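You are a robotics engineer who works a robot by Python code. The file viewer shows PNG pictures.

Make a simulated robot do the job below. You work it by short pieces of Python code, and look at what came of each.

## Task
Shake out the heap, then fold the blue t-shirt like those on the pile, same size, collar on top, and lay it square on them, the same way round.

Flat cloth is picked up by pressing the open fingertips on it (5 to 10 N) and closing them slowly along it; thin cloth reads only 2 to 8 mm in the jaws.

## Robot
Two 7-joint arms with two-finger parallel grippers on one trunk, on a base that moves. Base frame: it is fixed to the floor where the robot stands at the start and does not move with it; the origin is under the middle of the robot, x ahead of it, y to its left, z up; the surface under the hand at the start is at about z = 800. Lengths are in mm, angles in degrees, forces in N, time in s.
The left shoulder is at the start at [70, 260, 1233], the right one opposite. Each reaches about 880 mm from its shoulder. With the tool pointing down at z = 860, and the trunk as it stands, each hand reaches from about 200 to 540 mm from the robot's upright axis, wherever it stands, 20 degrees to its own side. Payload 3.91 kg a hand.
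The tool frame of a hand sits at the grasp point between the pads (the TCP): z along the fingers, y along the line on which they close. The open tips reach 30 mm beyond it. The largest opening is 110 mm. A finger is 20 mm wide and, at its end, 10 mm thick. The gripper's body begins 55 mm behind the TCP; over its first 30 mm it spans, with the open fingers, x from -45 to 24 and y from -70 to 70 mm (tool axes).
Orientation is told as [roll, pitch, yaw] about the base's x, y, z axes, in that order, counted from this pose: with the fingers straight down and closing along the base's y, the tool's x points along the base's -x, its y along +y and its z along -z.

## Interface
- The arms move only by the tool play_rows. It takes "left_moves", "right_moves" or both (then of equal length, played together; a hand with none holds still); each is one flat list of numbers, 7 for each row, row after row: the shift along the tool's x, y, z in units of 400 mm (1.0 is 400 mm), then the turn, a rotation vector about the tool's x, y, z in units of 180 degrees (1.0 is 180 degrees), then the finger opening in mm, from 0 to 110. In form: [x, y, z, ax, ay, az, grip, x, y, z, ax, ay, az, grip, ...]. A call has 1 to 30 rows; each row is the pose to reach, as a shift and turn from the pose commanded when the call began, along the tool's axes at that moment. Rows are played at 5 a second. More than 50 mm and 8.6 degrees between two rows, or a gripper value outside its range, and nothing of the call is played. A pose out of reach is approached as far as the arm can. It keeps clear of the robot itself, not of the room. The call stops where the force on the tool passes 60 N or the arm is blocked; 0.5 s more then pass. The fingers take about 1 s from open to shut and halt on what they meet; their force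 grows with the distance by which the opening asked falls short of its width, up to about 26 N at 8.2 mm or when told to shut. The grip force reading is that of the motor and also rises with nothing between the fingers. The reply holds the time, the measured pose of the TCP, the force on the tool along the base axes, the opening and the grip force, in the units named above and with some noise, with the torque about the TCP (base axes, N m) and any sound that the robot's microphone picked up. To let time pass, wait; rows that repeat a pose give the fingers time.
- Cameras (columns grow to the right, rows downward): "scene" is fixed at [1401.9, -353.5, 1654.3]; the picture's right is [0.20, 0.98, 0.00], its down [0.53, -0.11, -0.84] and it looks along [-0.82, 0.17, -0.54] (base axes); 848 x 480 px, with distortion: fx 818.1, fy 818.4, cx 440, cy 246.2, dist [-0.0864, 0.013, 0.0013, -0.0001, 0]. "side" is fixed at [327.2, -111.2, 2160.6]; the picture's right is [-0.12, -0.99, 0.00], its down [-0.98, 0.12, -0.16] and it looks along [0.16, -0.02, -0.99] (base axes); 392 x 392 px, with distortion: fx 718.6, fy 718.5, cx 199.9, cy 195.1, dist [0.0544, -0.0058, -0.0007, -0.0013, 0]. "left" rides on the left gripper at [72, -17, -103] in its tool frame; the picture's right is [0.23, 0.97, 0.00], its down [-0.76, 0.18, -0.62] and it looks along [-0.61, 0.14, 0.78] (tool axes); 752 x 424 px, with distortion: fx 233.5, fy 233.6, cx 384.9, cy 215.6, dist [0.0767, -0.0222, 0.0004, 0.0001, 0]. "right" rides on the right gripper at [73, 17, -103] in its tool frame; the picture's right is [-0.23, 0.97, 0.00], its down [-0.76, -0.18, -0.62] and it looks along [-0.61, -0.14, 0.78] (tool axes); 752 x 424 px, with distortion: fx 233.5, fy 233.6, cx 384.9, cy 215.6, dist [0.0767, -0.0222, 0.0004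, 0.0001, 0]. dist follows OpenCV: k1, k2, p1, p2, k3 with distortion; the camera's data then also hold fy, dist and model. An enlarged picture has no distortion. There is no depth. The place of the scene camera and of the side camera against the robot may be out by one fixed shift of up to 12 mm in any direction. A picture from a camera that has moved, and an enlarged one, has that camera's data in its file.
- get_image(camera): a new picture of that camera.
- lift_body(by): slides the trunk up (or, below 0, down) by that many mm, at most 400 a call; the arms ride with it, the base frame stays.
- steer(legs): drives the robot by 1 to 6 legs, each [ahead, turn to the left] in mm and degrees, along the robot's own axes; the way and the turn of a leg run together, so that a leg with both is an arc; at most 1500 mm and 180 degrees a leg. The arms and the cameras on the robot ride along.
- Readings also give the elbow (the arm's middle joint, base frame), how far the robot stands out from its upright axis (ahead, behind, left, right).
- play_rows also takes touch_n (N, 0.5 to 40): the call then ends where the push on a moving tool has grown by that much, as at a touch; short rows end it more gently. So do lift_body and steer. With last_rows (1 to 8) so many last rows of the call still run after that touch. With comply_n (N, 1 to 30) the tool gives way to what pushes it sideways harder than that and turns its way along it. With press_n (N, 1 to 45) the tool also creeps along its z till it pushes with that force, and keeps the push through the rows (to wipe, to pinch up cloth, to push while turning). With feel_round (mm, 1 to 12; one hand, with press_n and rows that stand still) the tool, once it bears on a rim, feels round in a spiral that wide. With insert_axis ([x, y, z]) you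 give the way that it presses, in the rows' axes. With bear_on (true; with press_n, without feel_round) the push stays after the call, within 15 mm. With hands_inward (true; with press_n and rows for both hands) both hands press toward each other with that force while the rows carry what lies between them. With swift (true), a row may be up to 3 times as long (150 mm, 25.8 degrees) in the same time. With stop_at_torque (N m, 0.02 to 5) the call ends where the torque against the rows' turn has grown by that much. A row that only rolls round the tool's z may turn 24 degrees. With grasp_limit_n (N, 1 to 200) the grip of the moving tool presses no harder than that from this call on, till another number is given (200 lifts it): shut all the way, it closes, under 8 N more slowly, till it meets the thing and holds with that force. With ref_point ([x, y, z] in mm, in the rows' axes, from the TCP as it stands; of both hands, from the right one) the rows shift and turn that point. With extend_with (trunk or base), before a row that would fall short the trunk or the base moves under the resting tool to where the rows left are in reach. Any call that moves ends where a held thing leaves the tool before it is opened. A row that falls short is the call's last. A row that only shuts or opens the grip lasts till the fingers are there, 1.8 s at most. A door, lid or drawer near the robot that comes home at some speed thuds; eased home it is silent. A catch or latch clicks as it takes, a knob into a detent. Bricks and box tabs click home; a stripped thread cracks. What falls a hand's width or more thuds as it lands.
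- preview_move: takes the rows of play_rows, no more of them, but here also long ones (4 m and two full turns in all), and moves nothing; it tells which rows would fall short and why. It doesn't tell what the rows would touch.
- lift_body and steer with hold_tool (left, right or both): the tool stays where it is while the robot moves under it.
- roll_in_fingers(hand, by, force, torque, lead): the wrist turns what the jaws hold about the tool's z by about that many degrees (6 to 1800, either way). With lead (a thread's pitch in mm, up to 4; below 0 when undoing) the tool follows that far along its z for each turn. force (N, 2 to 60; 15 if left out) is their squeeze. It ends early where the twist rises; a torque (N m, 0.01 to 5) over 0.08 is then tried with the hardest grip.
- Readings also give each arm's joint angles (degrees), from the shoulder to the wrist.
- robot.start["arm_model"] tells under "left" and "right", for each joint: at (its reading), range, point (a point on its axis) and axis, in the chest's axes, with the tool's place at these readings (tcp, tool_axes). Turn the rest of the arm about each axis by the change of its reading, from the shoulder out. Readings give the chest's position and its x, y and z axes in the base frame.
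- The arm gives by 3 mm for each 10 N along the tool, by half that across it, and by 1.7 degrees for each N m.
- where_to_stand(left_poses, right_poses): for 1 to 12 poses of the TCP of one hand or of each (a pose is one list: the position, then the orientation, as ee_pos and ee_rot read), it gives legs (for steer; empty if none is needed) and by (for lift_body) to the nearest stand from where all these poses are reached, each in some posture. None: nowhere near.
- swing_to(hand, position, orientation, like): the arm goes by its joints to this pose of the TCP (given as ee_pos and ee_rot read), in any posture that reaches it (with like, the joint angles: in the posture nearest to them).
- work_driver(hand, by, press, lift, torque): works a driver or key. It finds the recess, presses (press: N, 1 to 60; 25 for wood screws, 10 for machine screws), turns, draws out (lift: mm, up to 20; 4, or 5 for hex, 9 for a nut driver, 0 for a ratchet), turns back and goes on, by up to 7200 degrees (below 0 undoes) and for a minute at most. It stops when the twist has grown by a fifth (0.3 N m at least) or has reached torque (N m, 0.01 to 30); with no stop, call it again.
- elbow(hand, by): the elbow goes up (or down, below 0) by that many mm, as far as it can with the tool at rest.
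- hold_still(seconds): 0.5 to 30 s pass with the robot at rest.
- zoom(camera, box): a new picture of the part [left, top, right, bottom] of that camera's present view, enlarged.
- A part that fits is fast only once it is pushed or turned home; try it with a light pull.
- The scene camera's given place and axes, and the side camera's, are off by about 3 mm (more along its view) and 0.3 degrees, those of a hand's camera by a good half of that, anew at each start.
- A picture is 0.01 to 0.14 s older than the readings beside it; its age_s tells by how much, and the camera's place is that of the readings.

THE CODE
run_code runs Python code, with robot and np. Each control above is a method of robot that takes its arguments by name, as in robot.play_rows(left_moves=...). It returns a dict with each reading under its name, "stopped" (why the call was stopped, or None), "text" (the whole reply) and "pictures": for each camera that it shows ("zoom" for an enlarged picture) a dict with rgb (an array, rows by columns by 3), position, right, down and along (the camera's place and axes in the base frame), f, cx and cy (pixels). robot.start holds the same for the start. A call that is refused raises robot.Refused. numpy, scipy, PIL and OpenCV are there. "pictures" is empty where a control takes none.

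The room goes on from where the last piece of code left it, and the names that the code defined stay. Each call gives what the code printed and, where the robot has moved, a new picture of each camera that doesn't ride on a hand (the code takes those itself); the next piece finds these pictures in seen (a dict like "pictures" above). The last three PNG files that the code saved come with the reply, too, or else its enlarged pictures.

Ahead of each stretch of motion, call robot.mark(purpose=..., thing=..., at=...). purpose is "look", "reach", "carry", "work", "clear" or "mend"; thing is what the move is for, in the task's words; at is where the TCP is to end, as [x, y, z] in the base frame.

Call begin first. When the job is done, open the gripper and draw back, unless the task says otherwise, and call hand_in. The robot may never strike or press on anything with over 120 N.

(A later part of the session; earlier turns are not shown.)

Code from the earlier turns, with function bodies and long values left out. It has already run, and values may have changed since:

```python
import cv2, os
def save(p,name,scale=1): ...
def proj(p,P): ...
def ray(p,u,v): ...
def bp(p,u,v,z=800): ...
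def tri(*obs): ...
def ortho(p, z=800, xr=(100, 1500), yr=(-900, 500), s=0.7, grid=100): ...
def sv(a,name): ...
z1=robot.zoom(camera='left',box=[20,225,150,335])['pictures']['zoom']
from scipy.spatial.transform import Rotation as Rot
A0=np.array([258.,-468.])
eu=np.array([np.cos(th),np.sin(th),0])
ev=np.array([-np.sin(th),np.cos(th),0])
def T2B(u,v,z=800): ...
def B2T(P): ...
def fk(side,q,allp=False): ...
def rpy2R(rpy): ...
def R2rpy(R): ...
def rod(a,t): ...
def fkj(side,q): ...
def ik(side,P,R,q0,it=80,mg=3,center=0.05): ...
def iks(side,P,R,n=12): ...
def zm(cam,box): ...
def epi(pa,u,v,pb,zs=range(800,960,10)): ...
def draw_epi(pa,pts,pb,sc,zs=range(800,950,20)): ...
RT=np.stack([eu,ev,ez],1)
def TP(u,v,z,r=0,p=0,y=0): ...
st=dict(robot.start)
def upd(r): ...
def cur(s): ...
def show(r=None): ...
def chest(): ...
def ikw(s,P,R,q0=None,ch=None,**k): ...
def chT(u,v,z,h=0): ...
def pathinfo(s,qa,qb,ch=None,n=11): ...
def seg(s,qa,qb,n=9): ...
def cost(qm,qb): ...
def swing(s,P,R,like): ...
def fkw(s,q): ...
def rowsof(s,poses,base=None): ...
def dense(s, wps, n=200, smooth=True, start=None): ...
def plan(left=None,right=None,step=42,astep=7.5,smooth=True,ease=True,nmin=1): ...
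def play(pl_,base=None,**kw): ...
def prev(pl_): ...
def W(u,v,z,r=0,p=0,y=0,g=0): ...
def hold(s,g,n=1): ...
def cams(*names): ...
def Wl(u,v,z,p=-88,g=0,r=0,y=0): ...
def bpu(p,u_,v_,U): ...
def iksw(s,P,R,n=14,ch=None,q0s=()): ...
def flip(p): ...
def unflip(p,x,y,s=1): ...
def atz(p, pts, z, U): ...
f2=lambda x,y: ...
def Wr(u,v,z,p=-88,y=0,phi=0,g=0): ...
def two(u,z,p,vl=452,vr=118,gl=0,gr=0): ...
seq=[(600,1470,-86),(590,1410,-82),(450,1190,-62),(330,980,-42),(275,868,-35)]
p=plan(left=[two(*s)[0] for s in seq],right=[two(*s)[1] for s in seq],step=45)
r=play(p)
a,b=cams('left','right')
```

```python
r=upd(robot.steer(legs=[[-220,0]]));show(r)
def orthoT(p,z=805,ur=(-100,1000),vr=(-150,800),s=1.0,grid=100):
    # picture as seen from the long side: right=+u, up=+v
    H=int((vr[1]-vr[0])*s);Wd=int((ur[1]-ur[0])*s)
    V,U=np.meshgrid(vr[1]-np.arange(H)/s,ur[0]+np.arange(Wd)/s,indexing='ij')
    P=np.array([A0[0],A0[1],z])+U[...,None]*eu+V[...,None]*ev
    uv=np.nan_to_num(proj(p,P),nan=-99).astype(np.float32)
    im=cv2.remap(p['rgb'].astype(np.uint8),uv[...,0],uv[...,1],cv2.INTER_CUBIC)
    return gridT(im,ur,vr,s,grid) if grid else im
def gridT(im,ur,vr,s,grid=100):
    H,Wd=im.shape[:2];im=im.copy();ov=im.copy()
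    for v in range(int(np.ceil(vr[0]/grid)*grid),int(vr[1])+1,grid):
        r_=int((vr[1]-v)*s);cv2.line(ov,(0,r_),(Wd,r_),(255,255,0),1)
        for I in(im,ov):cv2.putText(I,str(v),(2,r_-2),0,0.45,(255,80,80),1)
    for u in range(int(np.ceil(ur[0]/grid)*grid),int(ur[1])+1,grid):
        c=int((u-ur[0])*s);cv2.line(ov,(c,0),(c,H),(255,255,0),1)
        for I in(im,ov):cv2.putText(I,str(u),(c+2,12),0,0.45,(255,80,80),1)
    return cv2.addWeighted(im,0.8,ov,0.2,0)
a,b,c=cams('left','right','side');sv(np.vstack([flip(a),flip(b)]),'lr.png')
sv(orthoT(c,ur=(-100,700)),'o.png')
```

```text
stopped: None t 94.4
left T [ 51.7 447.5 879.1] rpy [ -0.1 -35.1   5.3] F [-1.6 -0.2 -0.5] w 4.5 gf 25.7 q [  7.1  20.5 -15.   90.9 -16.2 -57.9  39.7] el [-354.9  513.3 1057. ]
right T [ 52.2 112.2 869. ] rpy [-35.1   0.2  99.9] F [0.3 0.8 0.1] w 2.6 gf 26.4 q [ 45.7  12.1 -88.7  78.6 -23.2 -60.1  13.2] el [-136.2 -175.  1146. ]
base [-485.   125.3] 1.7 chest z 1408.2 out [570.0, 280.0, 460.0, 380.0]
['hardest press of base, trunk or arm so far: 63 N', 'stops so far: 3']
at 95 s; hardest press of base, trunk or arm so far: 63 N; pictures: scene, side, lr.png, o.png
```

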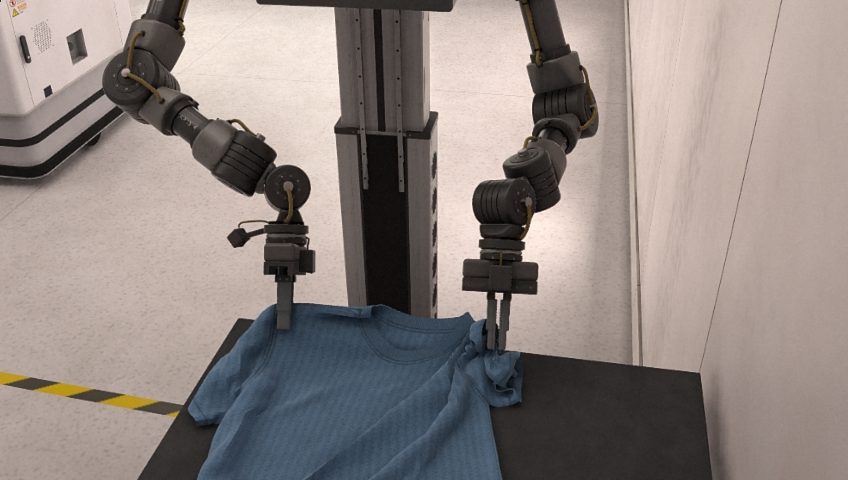

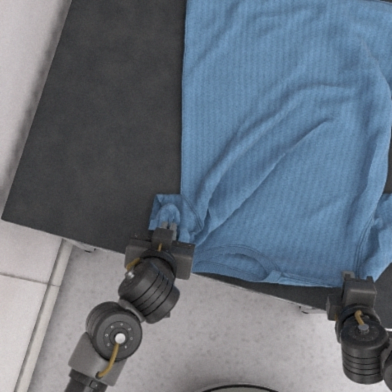

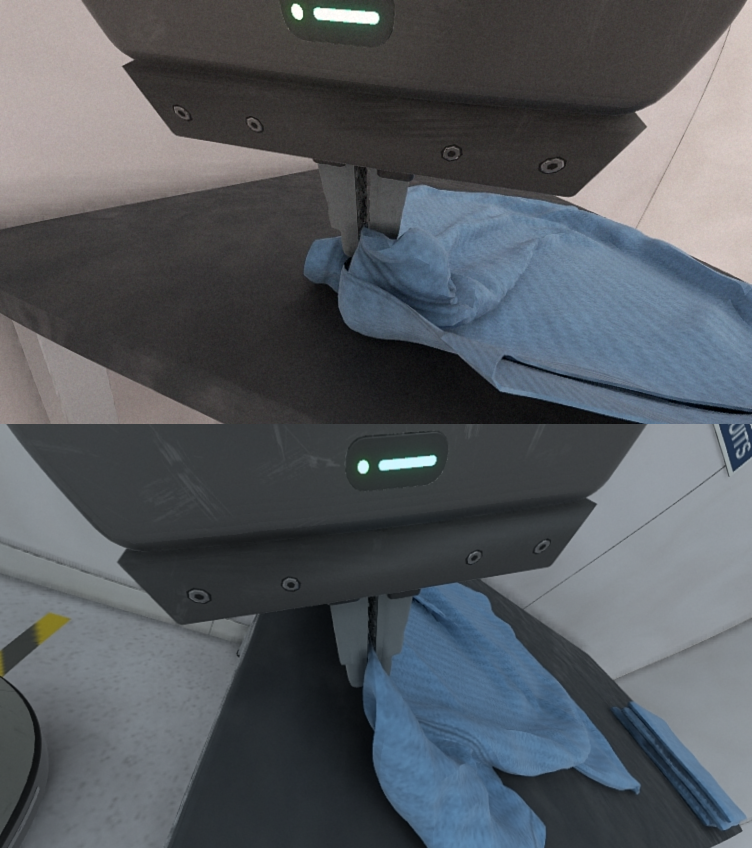

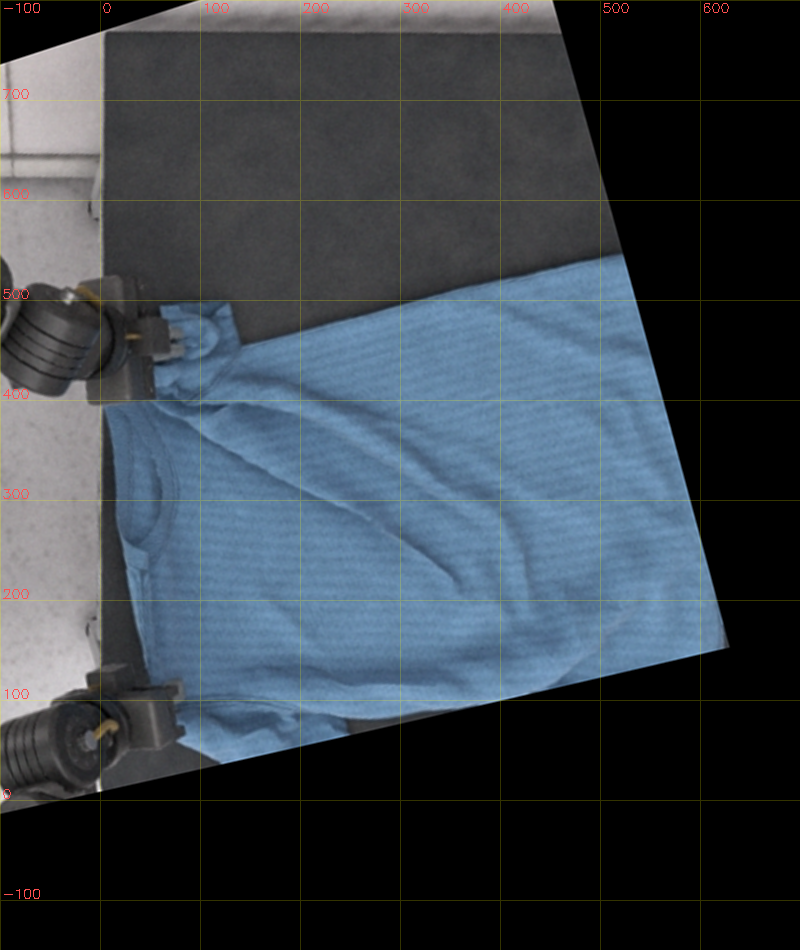

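```python
robot.mark(purpose='clear',thing='the blue t-shirt',at=list(T2B(70,285,1000)))
pL=[Wr(62,455,850,-33,5,0,0)];pR=[Wr(58,108,850,-30,10,-90,0)]
r=play(plan(left=pL,right=pR))
r=play({'left':[Wr(62,455,850,-33,5,0,55)],'right':[Wr(58,108,850,-30,10,-90,28)]})
p=plan(left=[Wr(45,455,900,-33,5,0,60),Wr(60,430,1060,-35,3,0,60)],right=[Wr(35,108,895,-30,10,-90,35),Wr(60,-60,1060,-35,3,0,60)]);prev(p)
r=play(p);show(r)
a,b,c=cams('left','right','side');sv(np.vstack([flip(a),flip(b)]),'lr.png')
sv(orthoT(c,ur=(-100,700)),'o.png')
```

```text
16 rows: every row is in reach
stopped: None t 102.6
left T [  59.6  429.8 1059.9] rpy [ -0.2 -35.1   3.2] F [-2.1  0.4 -0.3] w 60.5 gf 0.2 q [ 15.   -7.8  17.6 115.2 -24.9 -93.8   6.8] el [-297.4  347.7 1053. ]
right T [  59.7  -59.9 1059.9] rpy [  0.  -35.1   3.4] F [0.  0.2 0.1] w 58.6 gf 0.0 q [ 13.3  -8.2   6.9 116.8 -44.1 -95.9  33.2] el [-293.4  -80.1 1051. ]
base [-484.9  125.3] 1.7 chest z 1408.7 out [580.0, 280.0, 340.0, 320.0]
["left joints allow a turn about the tool's z of: [30.0, -210.0]", "right joints allow a turn about the tool's z of: [160.0, -20.0]", 'hardest press of base, trunk or arm so far: 63 N', 'stops so far: 3']
at 103 s; hardest press of base, trunk or arm so far: 63 N; pictures: scene, side, lr.png, o.png
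```

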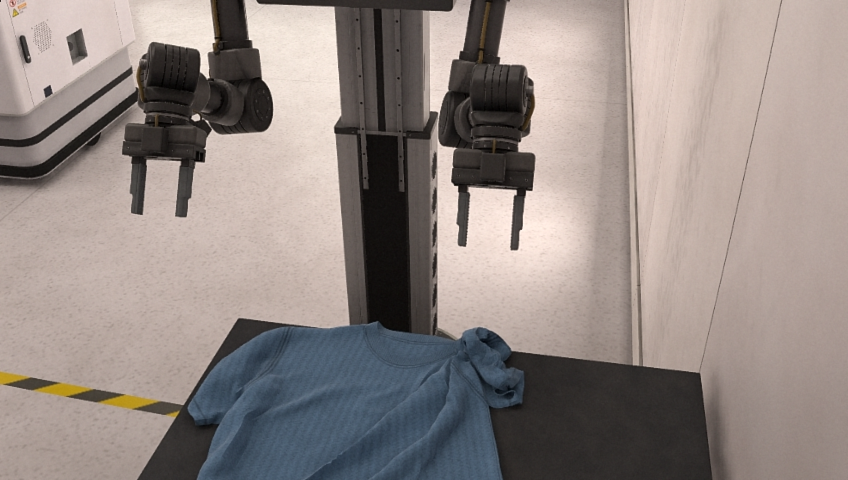

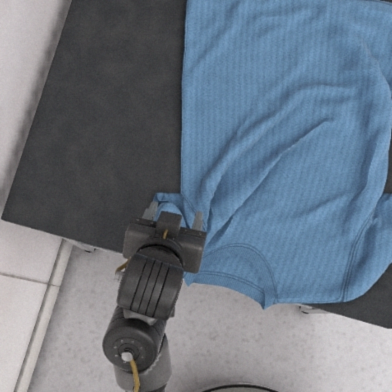

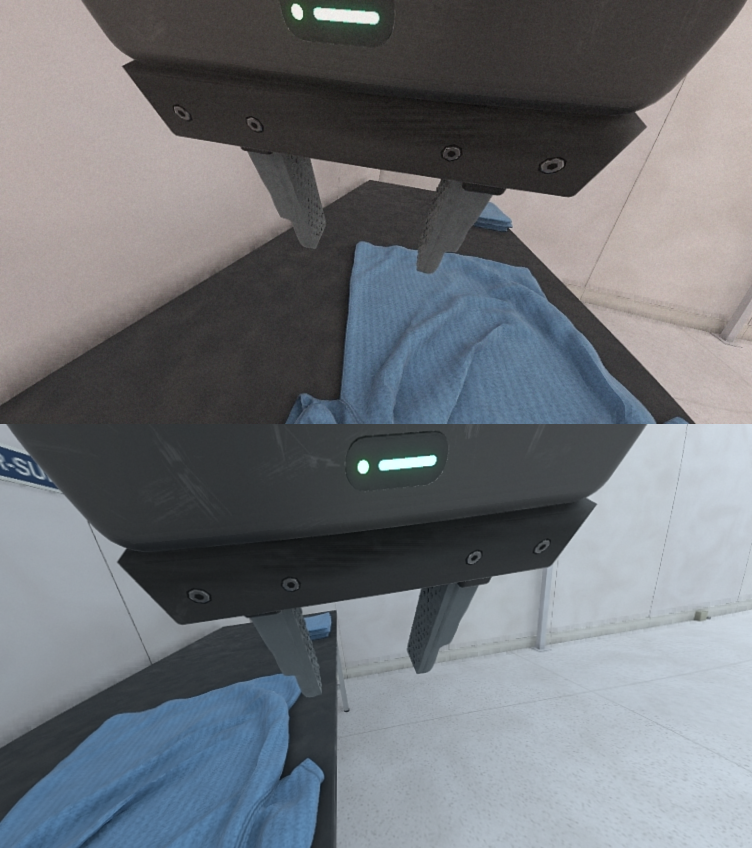

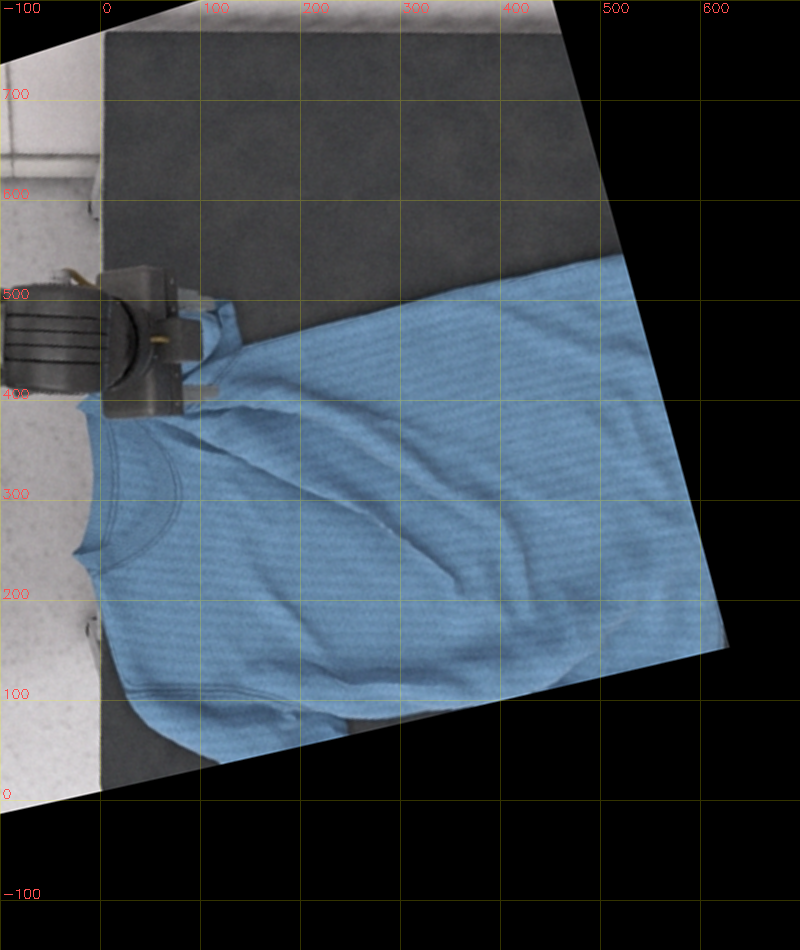

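```python
pileL0=zm('left',[225,170,305,235]);pileR0=zm('right',[400,195,470,250])
robot.mark(purpose='reach',thing='shoulder and hem corner of the blue t-shirt, from the long side',at=list(T2B(620,60,830)))
r=upd(robot.steer(legs=[[0,-73.7],[1005,72],[86,90]]));show(r)
a,b,c=cams('left','right','side');sv(np.vstack([flip(a),flip(b)]),'lr.png')
sv(np.vstack([flip(pileL0),flip(pileR0)]),'pile0.png')
```

```text
stopped: None t 114.8
left T [  39.3  182.8 1060.4] rpy [ -0.1 -35.1  91.6] F [-0.1 -2.1 -0.8] w 60.5 gf 0.0 q [ 15.   -7.7  17.4 115.2 -24.8 -93.9   6.8] el [ 110.9 -175.1 1053. ]
right T [ 529.   169.6 1059.7] rpy [ -0.  -35.1  91.9] F [-0.2  0.3  0.7] w 58.6 gf 0.0 q [ 13.3  -8.1   6.8 116.7 -43.9 -95.8  33.1] el [ 539.5 -183.8 1051. ]
base [ 331.6 -369.4] 90.3 chest z 1408.8 out [580.0, 280.0, 340.0, 320.0]
['hardest press of base, trunk or arm so far: 63 N', 'stops so far: 3', 'cut short: leg 2']
at 115 s; hardest press of base, trunk or arm so far: 63 N; pictures: scene, side, lr.png, pile0.png
```

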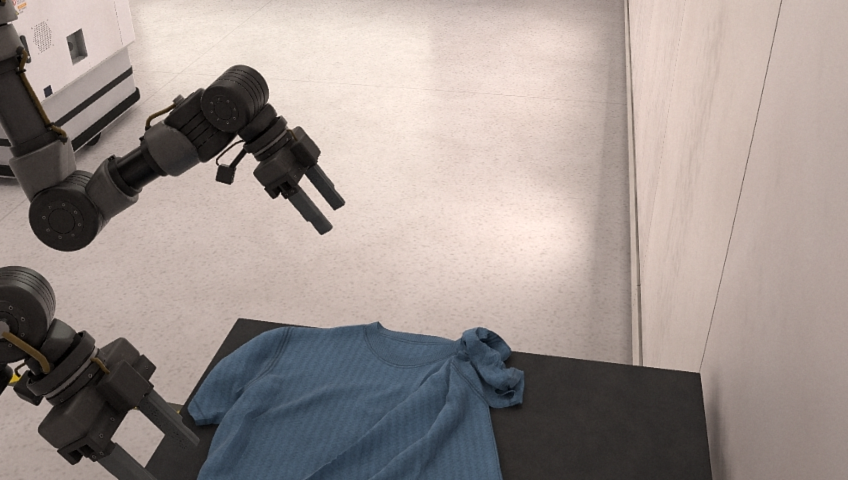

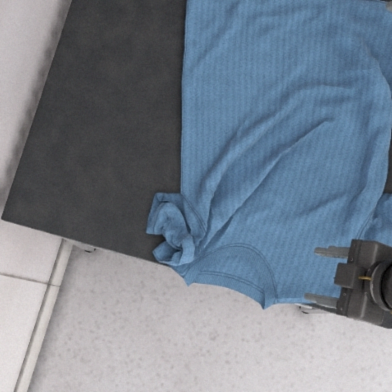

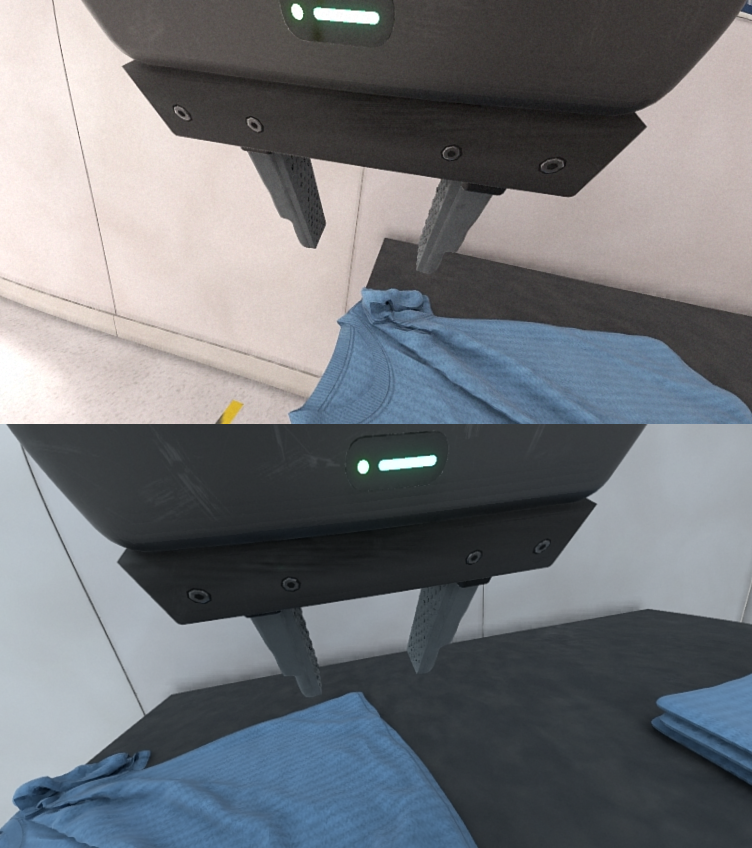

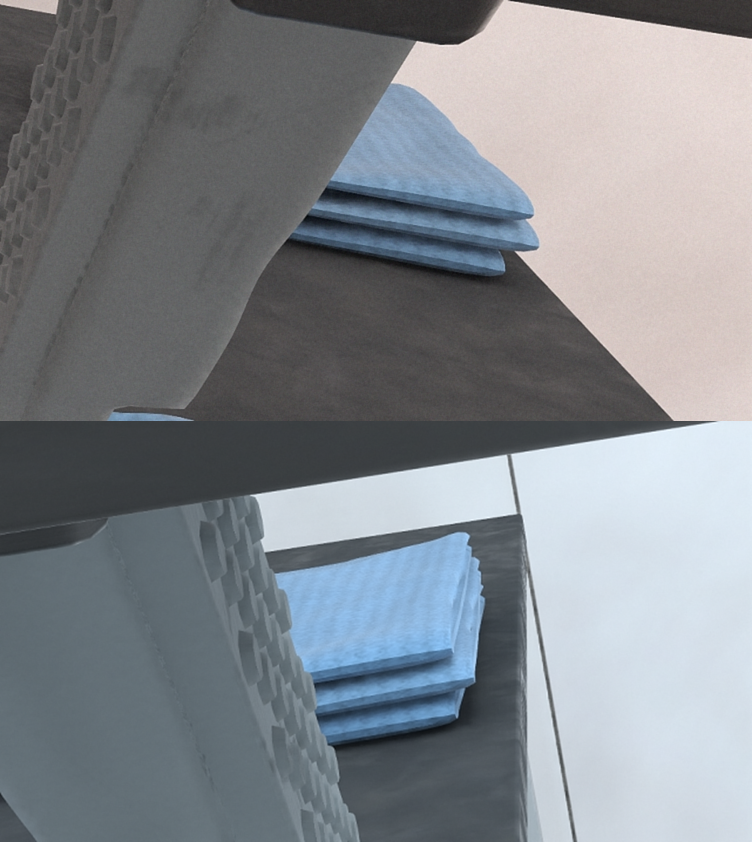

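```python
pileR1=zm('right',[0,55,130,165])
p=plan(left=[Wr(70,60,1040,-10,88,0,55)],right=[Wr(720,0,1120,-15,55,0,55)]);prev(p)
r=play(p);show(r)
a,b=cams('left','right');sv(np.vstack([flip(a),flip(b)]),'lr.png')
sv(orthoT(b,z=860,ur=(400,1400),vr=(-100,600),s=1.3),'o.png')
sv(orthoT(a,ur=(-100,700),vr=(-100,600),s=1.3),'o2.png')
```

```text
8 rows: left hand would fall short: row 3, 4, 5, 6, 7, 8 (row 3: the arm would meet the robot's body; short by 16.0 mm and 3.0 degrees; another posture of the arm reaches the last pose; with extend_with the robot looks for a place from which the rows are in reach)
right hand would fall short: row 5, 6, 7, 8 (row 5: joint 5, 6 at its end (1 is at the shoulder); short by 37.0 mm and 6.0 degrees; another posture of the arm reaches the last pose; with extend_with the robot looks for a place from which the rows are in reach)
stopped: None t 116.8
left T [  45.3  155.  1055. ] rpy [  0.  -29.3  90.6] F [ 0.2 -1.5 -0.7] w 57.5 gf 0.0 q [  14.2  -10.3   18.7  118.1  -24.6 -101.4    3.7] el [ 127.5 -181.4 1054. ]
right T [ 595.7  109.1 1081.2] rpy [  1.4 -28.2  78.1] F [-0.4  0.2  0.4] w 58.6 gf 0.0 q [   9.4    7.7   -7.3  129.     1.9 -110.3   18.3] el [ 636.4 -207.  1044. ]
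base [ 331.5 -369.5] 90.3 chest z 1409.0 out [550.0, 280.0, 340.0, 360.0]
["left hand out of reach, approached as far as the arm can: row 3 (row 3: the arm would meet the robot's body; short by 16.0 mm and 3.0 degrees)", "left joints allow a turn about the tool's z of: [0.0, -180.0]", "right joints allow a turn about the tool's z of: [150.0, 0.0]", 'hardest press of base, trunk or arm so far: 63 N', 'stops so far: 3']
at 117 s; hardest press of base, trunk or arm so far: 63 N; pictures: scene, side, lr.png, o.png, o2.png
```

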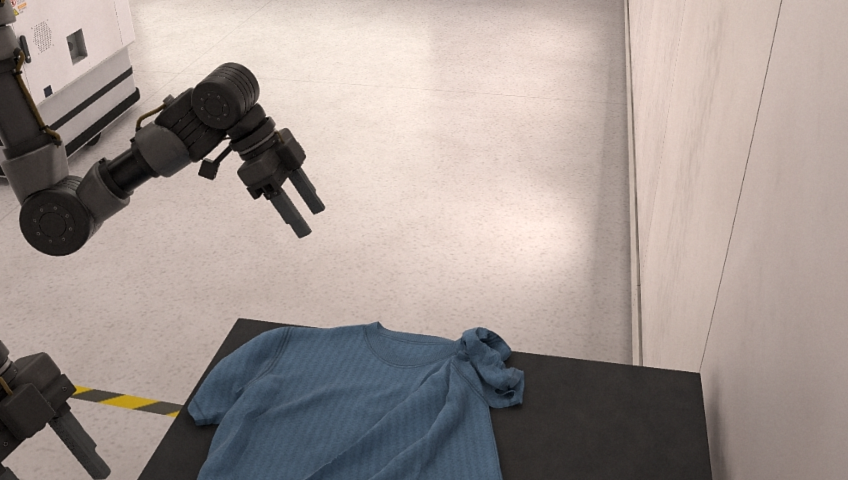

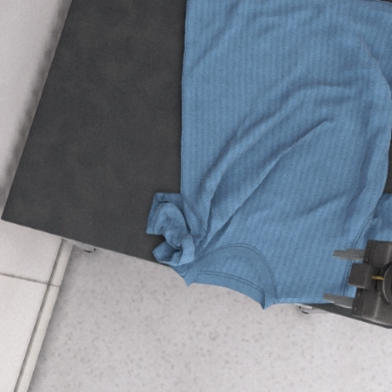

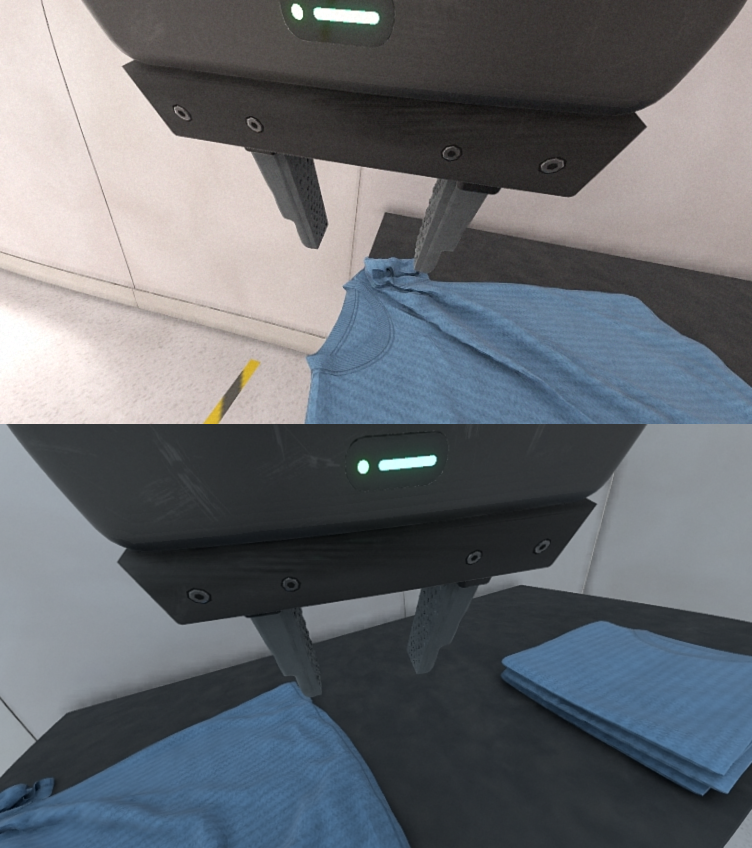

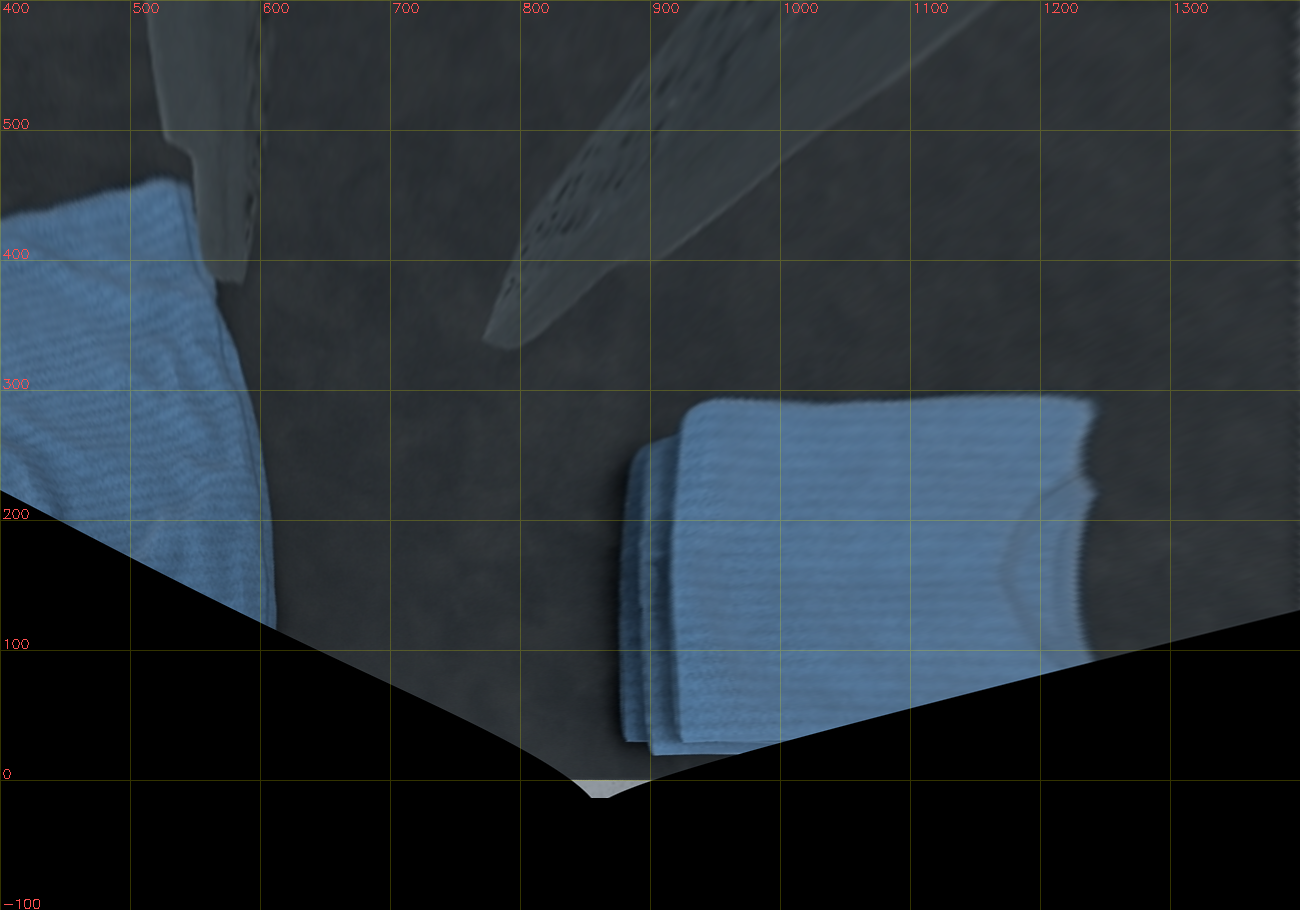

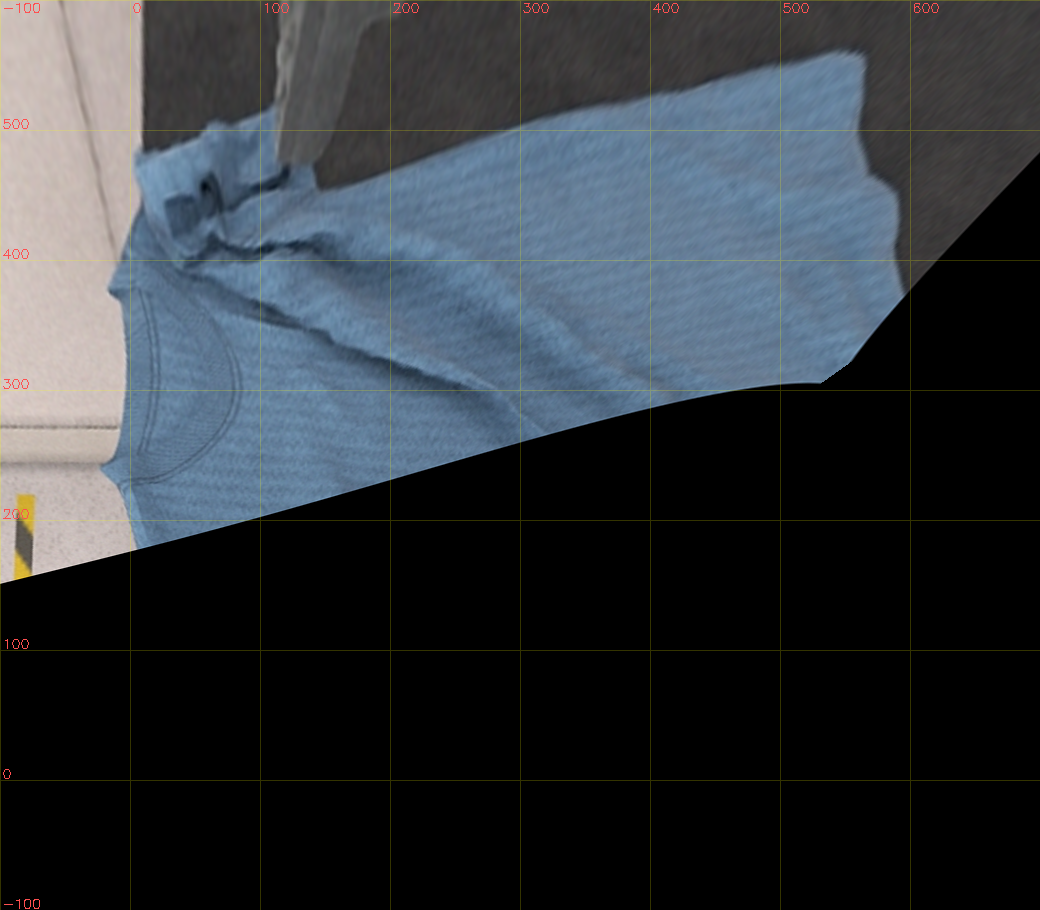

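```python
pileR2=zm('right',[0,40,260,240])
sv(cv2.resize(flip(pileR2),None,fx=2,fy=2,interpolation=cv2.INTER_CUBIC),'a.png')
ims=[]
for z in(856,868):
    ims.append(np.hstack([orthoT(q,z=z,ur=(880,1300),vr=(-20,340),s=1.1,grid=50) for q in(z1,pileL0,pileR0,pileR2)]))
sv(np.vstack(ims),'o.png')
```

```text
at 117 s; hardest press of base, trunk or arm so far: 63 N; pictures: a.png, o.png
```

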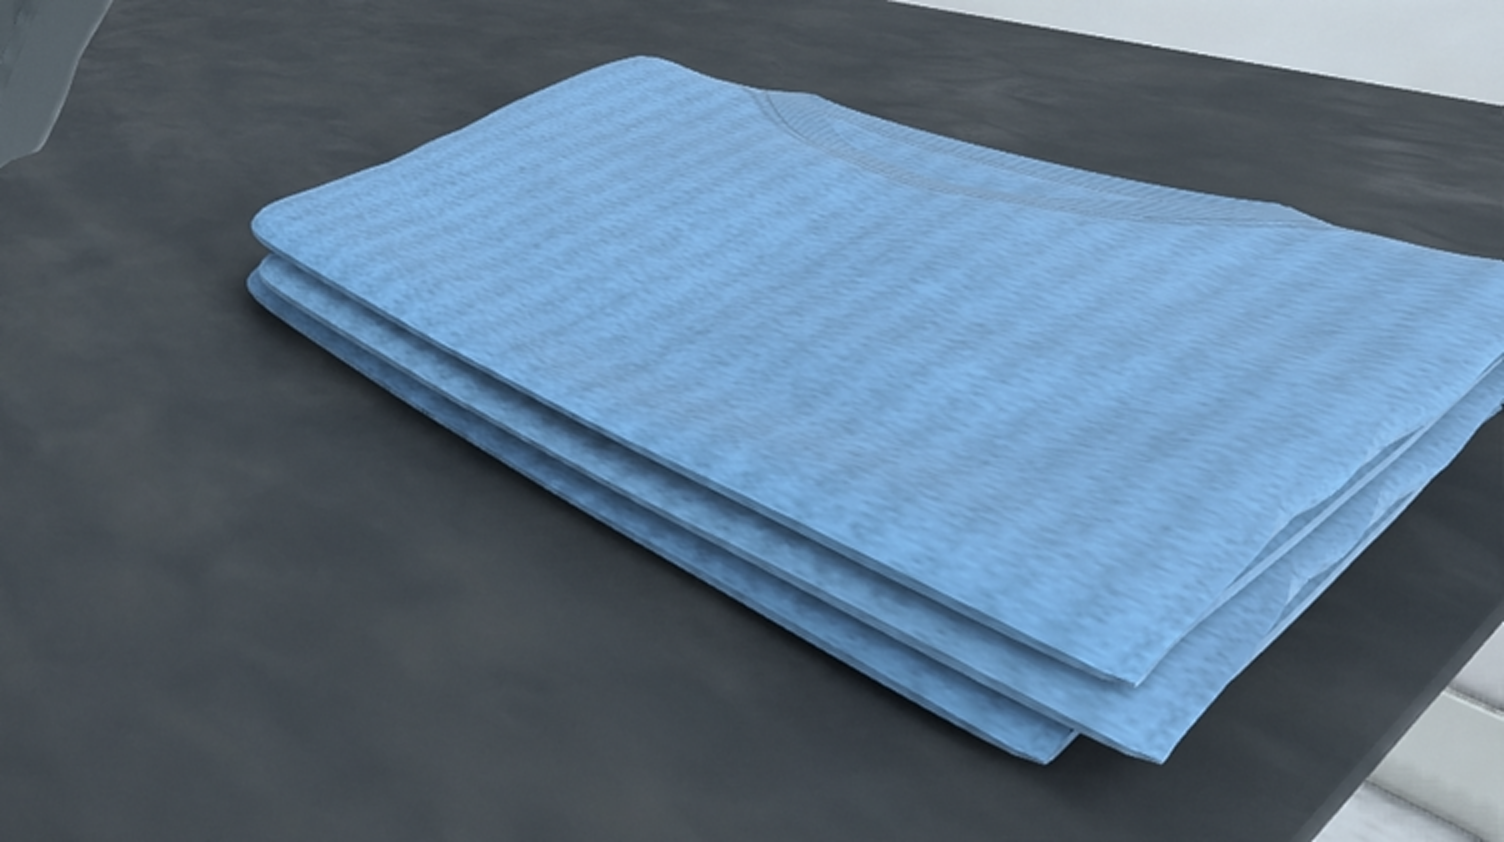

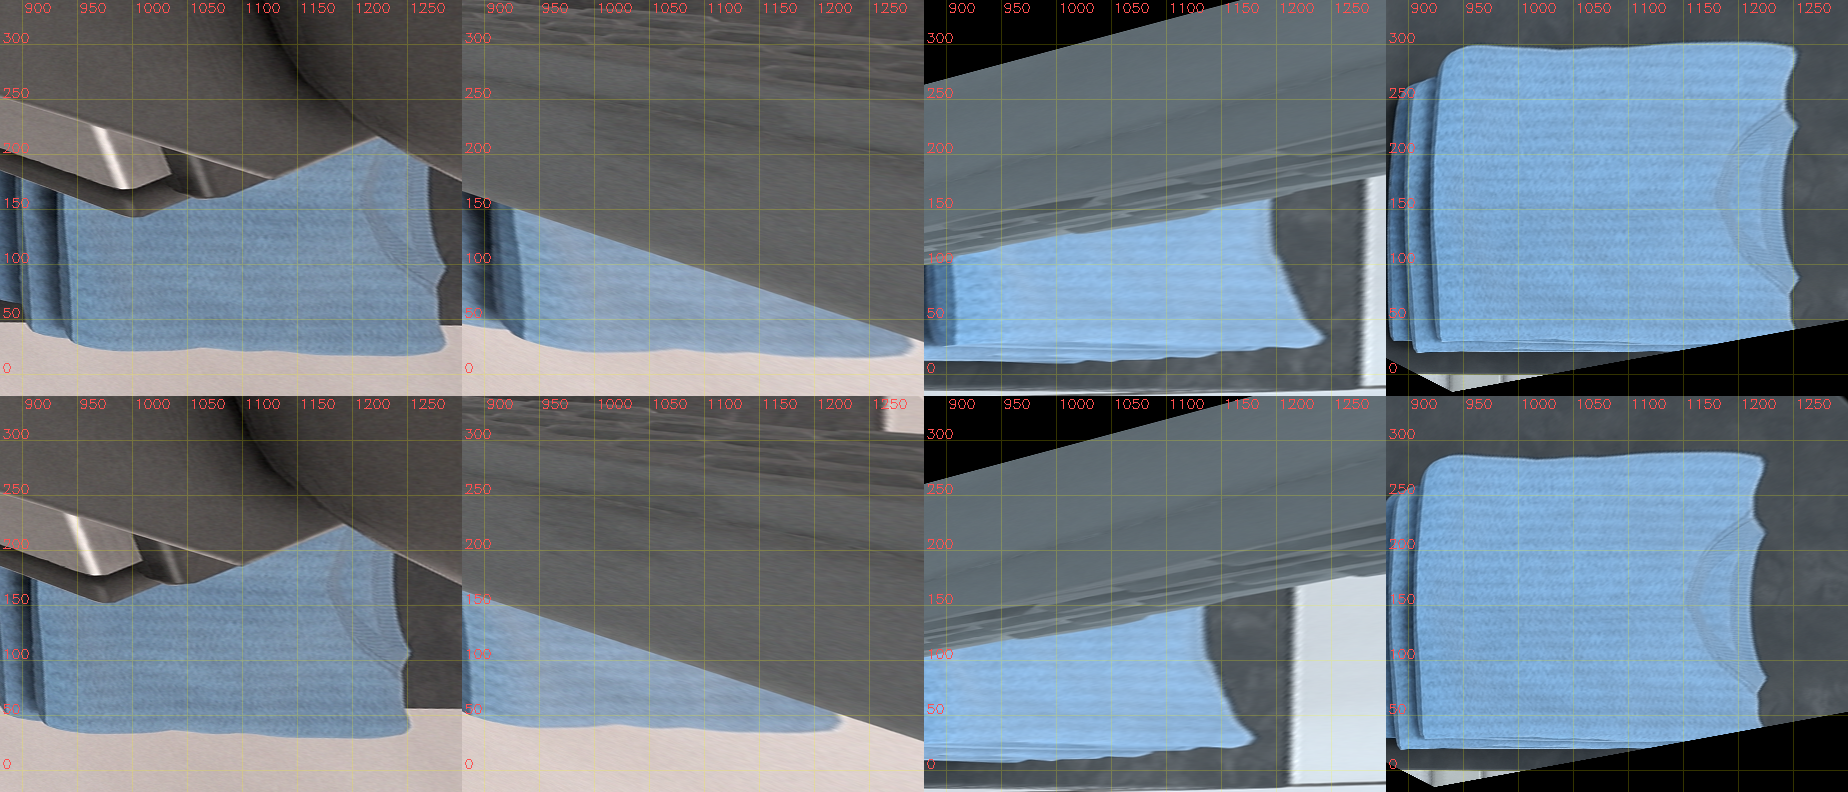

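```python
def T_(x): return (B2T(x[0]),x[1])
o2=lambda x,y:(pileR2,*unflip(pileR2,x,y,2))
oR0=lambda x,y:(pileR0,*unflip(pileR0,x,y-421))
oL0=lambda x,y:(pileL0,*unflip(pileL0,x,y))
print('top near',T_(tri(o2(1137,684),oR0(452,657),oL0(533,215))),T_(tri(o2(1137,684),oR0(452,657))),T_(tri(o2(1137,684),oL0(533,215))))
print('mid near',T_(tri(o2(1162,763),oR0(474,683),oL0(539,247))),T_(tri(o2(1162,763),oR0(474,683))))
print('bot near',T_(tri(o2(1045,763),oR0(458,718),oL0(505,273))),T_(tri(o2(1045,763),oR0(458,718))))
print('collar tip',T_(tri(o2(1280,205),(z1,360,320))),'collar low',T_(tri(o2(935,188),(z1,385,300))))
for z in(840,848,856):
    print(z,[B2T(bp(*o2(*q),z)) for q in[(1137,684),(255,222),(640,56),(812,94),(1280,205),(1500,262)]])
# table edge check
print([B2T(bp(*o2(*q),800)) for q in[(1283,840),(1503,590)]],[B2T(bp(*oR0(*q),800)) for q in[(521,516),(524,800)]],[B2T(bp(*oL0(*q),800)) for q in[(520,255),(672,419)]])
```

```text
top near (array([939.8,  30. , 848.7]), [0.5, 6.1, 5.8]) (array([953.2,  31.2, 838.9]), [0.2, 0.2]) (array([934.2,  31.1, 854.9]), [1.7, 1.7])
mid near (array([939.8,  20.8, 830.3]), [0.4, 5.0, 5.0]) (array([949.3,  21.3, 822.5]), [0.3, 0.3])
bot near (array([940.3,  34.2, 810.3]), [1.0, 4.4, 4.4]) (array([947.6,  34.7, 803.7]), [1.1, 1.1])
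collar tip (array([1297.2,   92.4,  844.7]), [6.0, 6.0]) collar low (array([1140.7,  145.4,  881.9]), [6.5, 6.5])
840 [array([951.8,  31.3, 840. ]), array([961.8, 307.5, 840. ]), array([1287.2,  312.9,  840. ]), array([1292. ,  237.3,  840. ]), array([1292.9,   91.7,  840. ]), array([1288.6,   43.2,  840. ])]
848 [array([941.3,  30.5, 848. ]), array([951. , 299.4, 848. ]), array([1267.7,  304.6,  848. ]), array([1272.3,  231.1,  848. ]), array([1273.2,   89.3,  848. ]), array([1269. ,   42.1,  848. ])]
856 [array([930.7,  29.7, 856. ]), array([940.2, 291.2, 856. ]), array([1248.2,  296.3,  856. ]), array([1252.6,  224.8,  856. ]), array([1253.5,   86.9,  856. ]), array([1249.5,   41. ,  856. ])]
[array([973. ,   2.5, 800. ]), array([1132.5,    1.7,  800. ])] [array([1565.9,   -5.5,  800. ]), array([798.2,  -3.3, 800. ])] [array([1041.8,   -8.4,  800. ]), array([783.1,  -4.6, 800. ])]
at 117 s; hardest press of base, trunk or arm so far: 63 N; pictures: none, as the robot has not moved
```

```python
def ok(pl_):
    n=len(next(iter(pl_.values())));idx=np.unique(np.linspace(0,n-1,min(n,30)).astype(int))
    r=robot.preview_move(**{s+'_moves':rowsof(s,[p[i] for i in idx]) for s,p in pl_.items()})
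    good='every row is in reach' in r['text']
    print(n,'rows:',r['text']);return good
def go(left=None,right=None,step=42,astep=7.5,**kw):
    p=plan(left=left,right=right,step=step,astep=astep)
    if not ok(p): print('NOT PLAYED');return None
    r=play(p,**kw);show(r);return r
for s,tg in(('left',(25,178,930,0,0,0)),('left',(25,178,830,0,0,0)),('left',(25,178,830,0,0,180)),('right',(600,165,930,0,0,180)),('right',(600,165,830,0,0,180)),('right',(600,165,830,0,0,0))):
    print(s,tg,[ (q,el) for q,el in iksw(s,*TP(*tg),n=3)][:3])
p=plan(left=[Wr(30,178,990,-15,60,0,50),Wr(25,178,930,0,0,0,50)],right=[Wr(600,150,1000,-15,115,0,50),Wr(600,165,930,0,180,0,50)]);ok(p)
```

```text
left (25, 178, 930, 0, 0, 0) [(array([  23.7,   -0.5,   13.5,   80.9,  -23.2, -105.1,  -79.9]), array([  64.7, -122.5, 1074.4])), (array([ 69.3,  32.5, -96.1,  72.3, -68.1, -11.4,  38.2]), array([-109.8,   10.1, 1287. ])), (array([ 82.1, -19.1, 125. ,  76.6,  51.8,   0.8, 119.5]), array([ 167. ,   58.7, 1340.8]))]
left (25, 178, 830, 0, 0, 0) [(array([ 27.6,   9.7,   1.1,  55. , -49.5, -79.3, -46.7]), array([   3.7, -102.1, 1092.8])), (array([ 53. ,  24.7, -77.4,  48.5, -63.5, -21.3,  14.6]), array([ -63.1,  -13.7, 1199.9])), (array([ 67.6, -13.9, 120.9,  55.5,  48.3,   0.5, 131.8]), array([ 132.3,   38. , 1251.7]))]
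left (25, 178, 830, 0, 0, 180) [(array([ 24.8,  -1.5,   3.6,  60.5,  30.2, -84.3,  57. ]), array([  76. , -115.3, 1078.4])), (array([ 22.8,   1.3,   4.1,  63.2,   6.6, -86. ,  78.9]), array([  57.7, -126.7, 1072.3])), (array([ 61.8, -16. , 103.2,  52. ,  56.9,  -9. , -36.8]), array([ 142.6,   23. , 1226.5]))]
right (600, 165, 930, 0, 0, 180) [(array([  20.5,   -1.9,    8.6,   85.6,  -17.3, -106.3,  -80.6]), array([ 580.6, -138.1, 1065.5])), (array([ 69.7,  31.2, -97.9,  77.6, -68. , -12.9,  45.3]), array([ 757.7,   18.4, 1287.1])), (array([ 87.3, -20. , 137.5,  83.1,  41.6,   2.7, 114.9]), array([ 478. ,   61.5, 1369.3]))]
right (600, 165, 830, 0, 0, 180) [(array([ 23.6,   6. ,   2.5,  61.8, -46.5, -83.7, -48.1]), array([ 629.9, -120.4, 1076.7])), (array([ 52.5,  24.6, -79.4,  55.2, -64.1, -23.3,  22.2]), array([ 718.1,  -12.3, 1196.5])), (array([ 30.5,  13.4, -13. ,  53.9, -66.9, -70.4, -19.3]), array([ 669.4,  -85.5, 1105.8]))]
right (600, 165, 830, 0, 0, 0) [(array([ 21.4,  -2.4,  -1. ,  65.5,  30.8, -86.4,  61.3]), array([ 572.5, -132.9, 1068.3])), (array([ 19.6,   0.6,   1.6,  68.1,  -0.8, -87.8,  89.3]), array([ 593.4, -143.1, 1063.1]))]
16 rows: left hand would fall short: row 2, 3, 4, 5, 6, 7, 8, 9, 10, 11, 12, 13, 14, 15, 16 (row 2: the arm would meet the robot's body; short by 15.0 mm and 6.0 degrees; another posture of the arm reaches the last pose; with extend_with the robot looks for a place from which the rows are in reach)
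right hand would fall short: row 1, 2, 3, 4, 5, 6, 7, 8, 9, 10, 11, 12, 13, 14, 15, 16 (row 1: the arm would meet the robot's body; short by 10.0 mm and 3.0 degrees; another posture of the arm reaches the last pose; with extend_with the robot looks for a place from which the rows are in reach)
at 117 s; hardest press of base, trunk or arm so far: 63 N; pictures: scene, side
```

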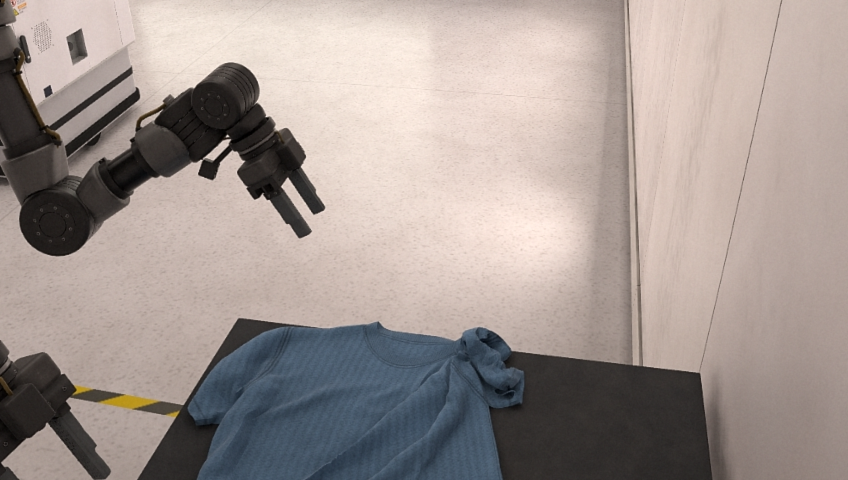

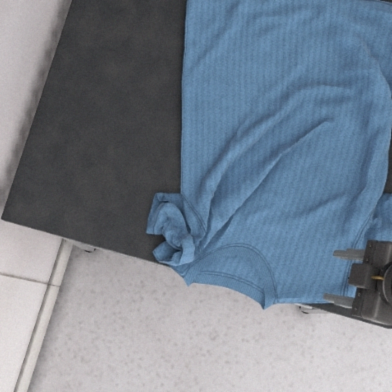

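```python
def Wt(u,v,z,tilt=0,yaw=90,g=0,az=90):
    # tool leaning 'tilt' degrees toward azimuth az, fingers' yaw about the tool axis as for a tool straight down
    P,R=TP(u,v,z,0,0,yaw)
    ax=RT@np.array([np.sin(np.radians(az)),-np.cos(np.radians(az)),0])
    return (P,Rot.from_rotvec(ax*np.radians(tilt)).as_matrix()@R,g)
print(RT.T@Wt(0,0,0,30,0)[1][:,2]*100)
pL=[Wt(30,185,985,27,70,50),Wt(25,180,945,15,35,50),Wt(25,178,915,0,0,50)]
pR=[Wt(600,160,1000,27,100,50),Wt(600,165,945,15,145,50),Wt(600,165,915,0,180,50)]
r=go(pL,pR)
if r is not None:
    a,b=cams('left','right');sv(np.vstack([flip(a),flip(b)]),'lr.png')
    sv(np.hstack([orthoT(a,z=803,ur=(-50,300),vr=(-50,600),s=1.6,grid=50),orthoT(b,z=803,ur=(350,700),vr=(-50,600),s=1.6,grid=50)]),'o.png')
```

```text
[  0.   50.  -86.6]
16 rows: right hand would fall short: row 1, 2, 3, 4, 5, 6, 7, 8, 9, 10, 11, 12, 13, 14, 15, 16 (row 1: the arm would meet the robot's body; short by 20.0 mm and 3.0 degrees; another posture of the arm reaches the last pose; with extend_with the robot looks for a place from which the rows are in reach)
NOT PLAYED
at 117 s; hardest press of base, trunk or arm so far: 63 N; pictures: scene, side
```

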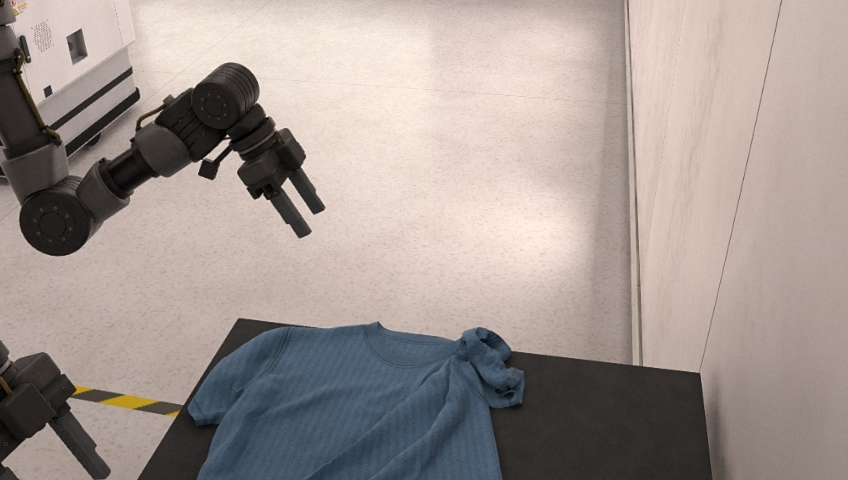

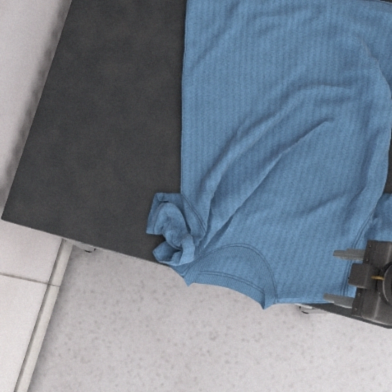

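```python
pL=[Wt(33,180,1000,28,80,50),Wt(25,180,945,17,40,50),Wt(25,178,915,0,0,50)]
pR=[Wr(600,150,1010,-32,78,0,50),Wt(600,165,945,20,130,50),Wt(600,165,915,0,180,50)]
r=go(pL,pR)
if r is not None:
    a,b=cams('left','right');sv(np.vstack([flip(a),flip(b)]),'lr.png')
    sv(np.hstack([orthoT(a,z=803,ur=(-50,300),vr=(-50,600),s=1.6,grid=50),orthoT(b,z=803,ur=(350,700),vr=(-50,600),s=1.6,grid=50)]),'o.png')
```

```text
18 rows: every row is in reach
stopped: None t 120.8
left T [ 25.1 177.2 915.2] rpy [ 0.1 -0.1  0.4] F [0.  0.1 0.2] w 50.4 gf 0.2 q [  27.2   -1.4   23.6   73.1  -56.7 -104.   -54.7] el [  65.9 -103.9 1085. ]
right T [599.8 164.5 914.7] rpy [   0.3   -0.3 -179.9] F [ 0.2 -0.2  0.4] w 51.6 gf 0.1 q [  22.6   -4.    17.8   80.4  -42.3 -105.1  -63.5] el [ 571.8 -127.5 1071. ]
base [ 331.5 -369.5] 90.3 chest z 1409.0 out [600.0, 280.0, 400.0, 370.0]
["left joints allow a turn about the tool's z of: [140.0, -40.0]", "right joints allow a turn about the tool's z of: [40.0, -130.0]", 'hardest press of base, trunk or arm so far: 63 N', 'stops so far: 3']
at 121 s; hardest press of base, trunk or arm so far: 63 N; pictures: scene, side, lr.png, o.png
```

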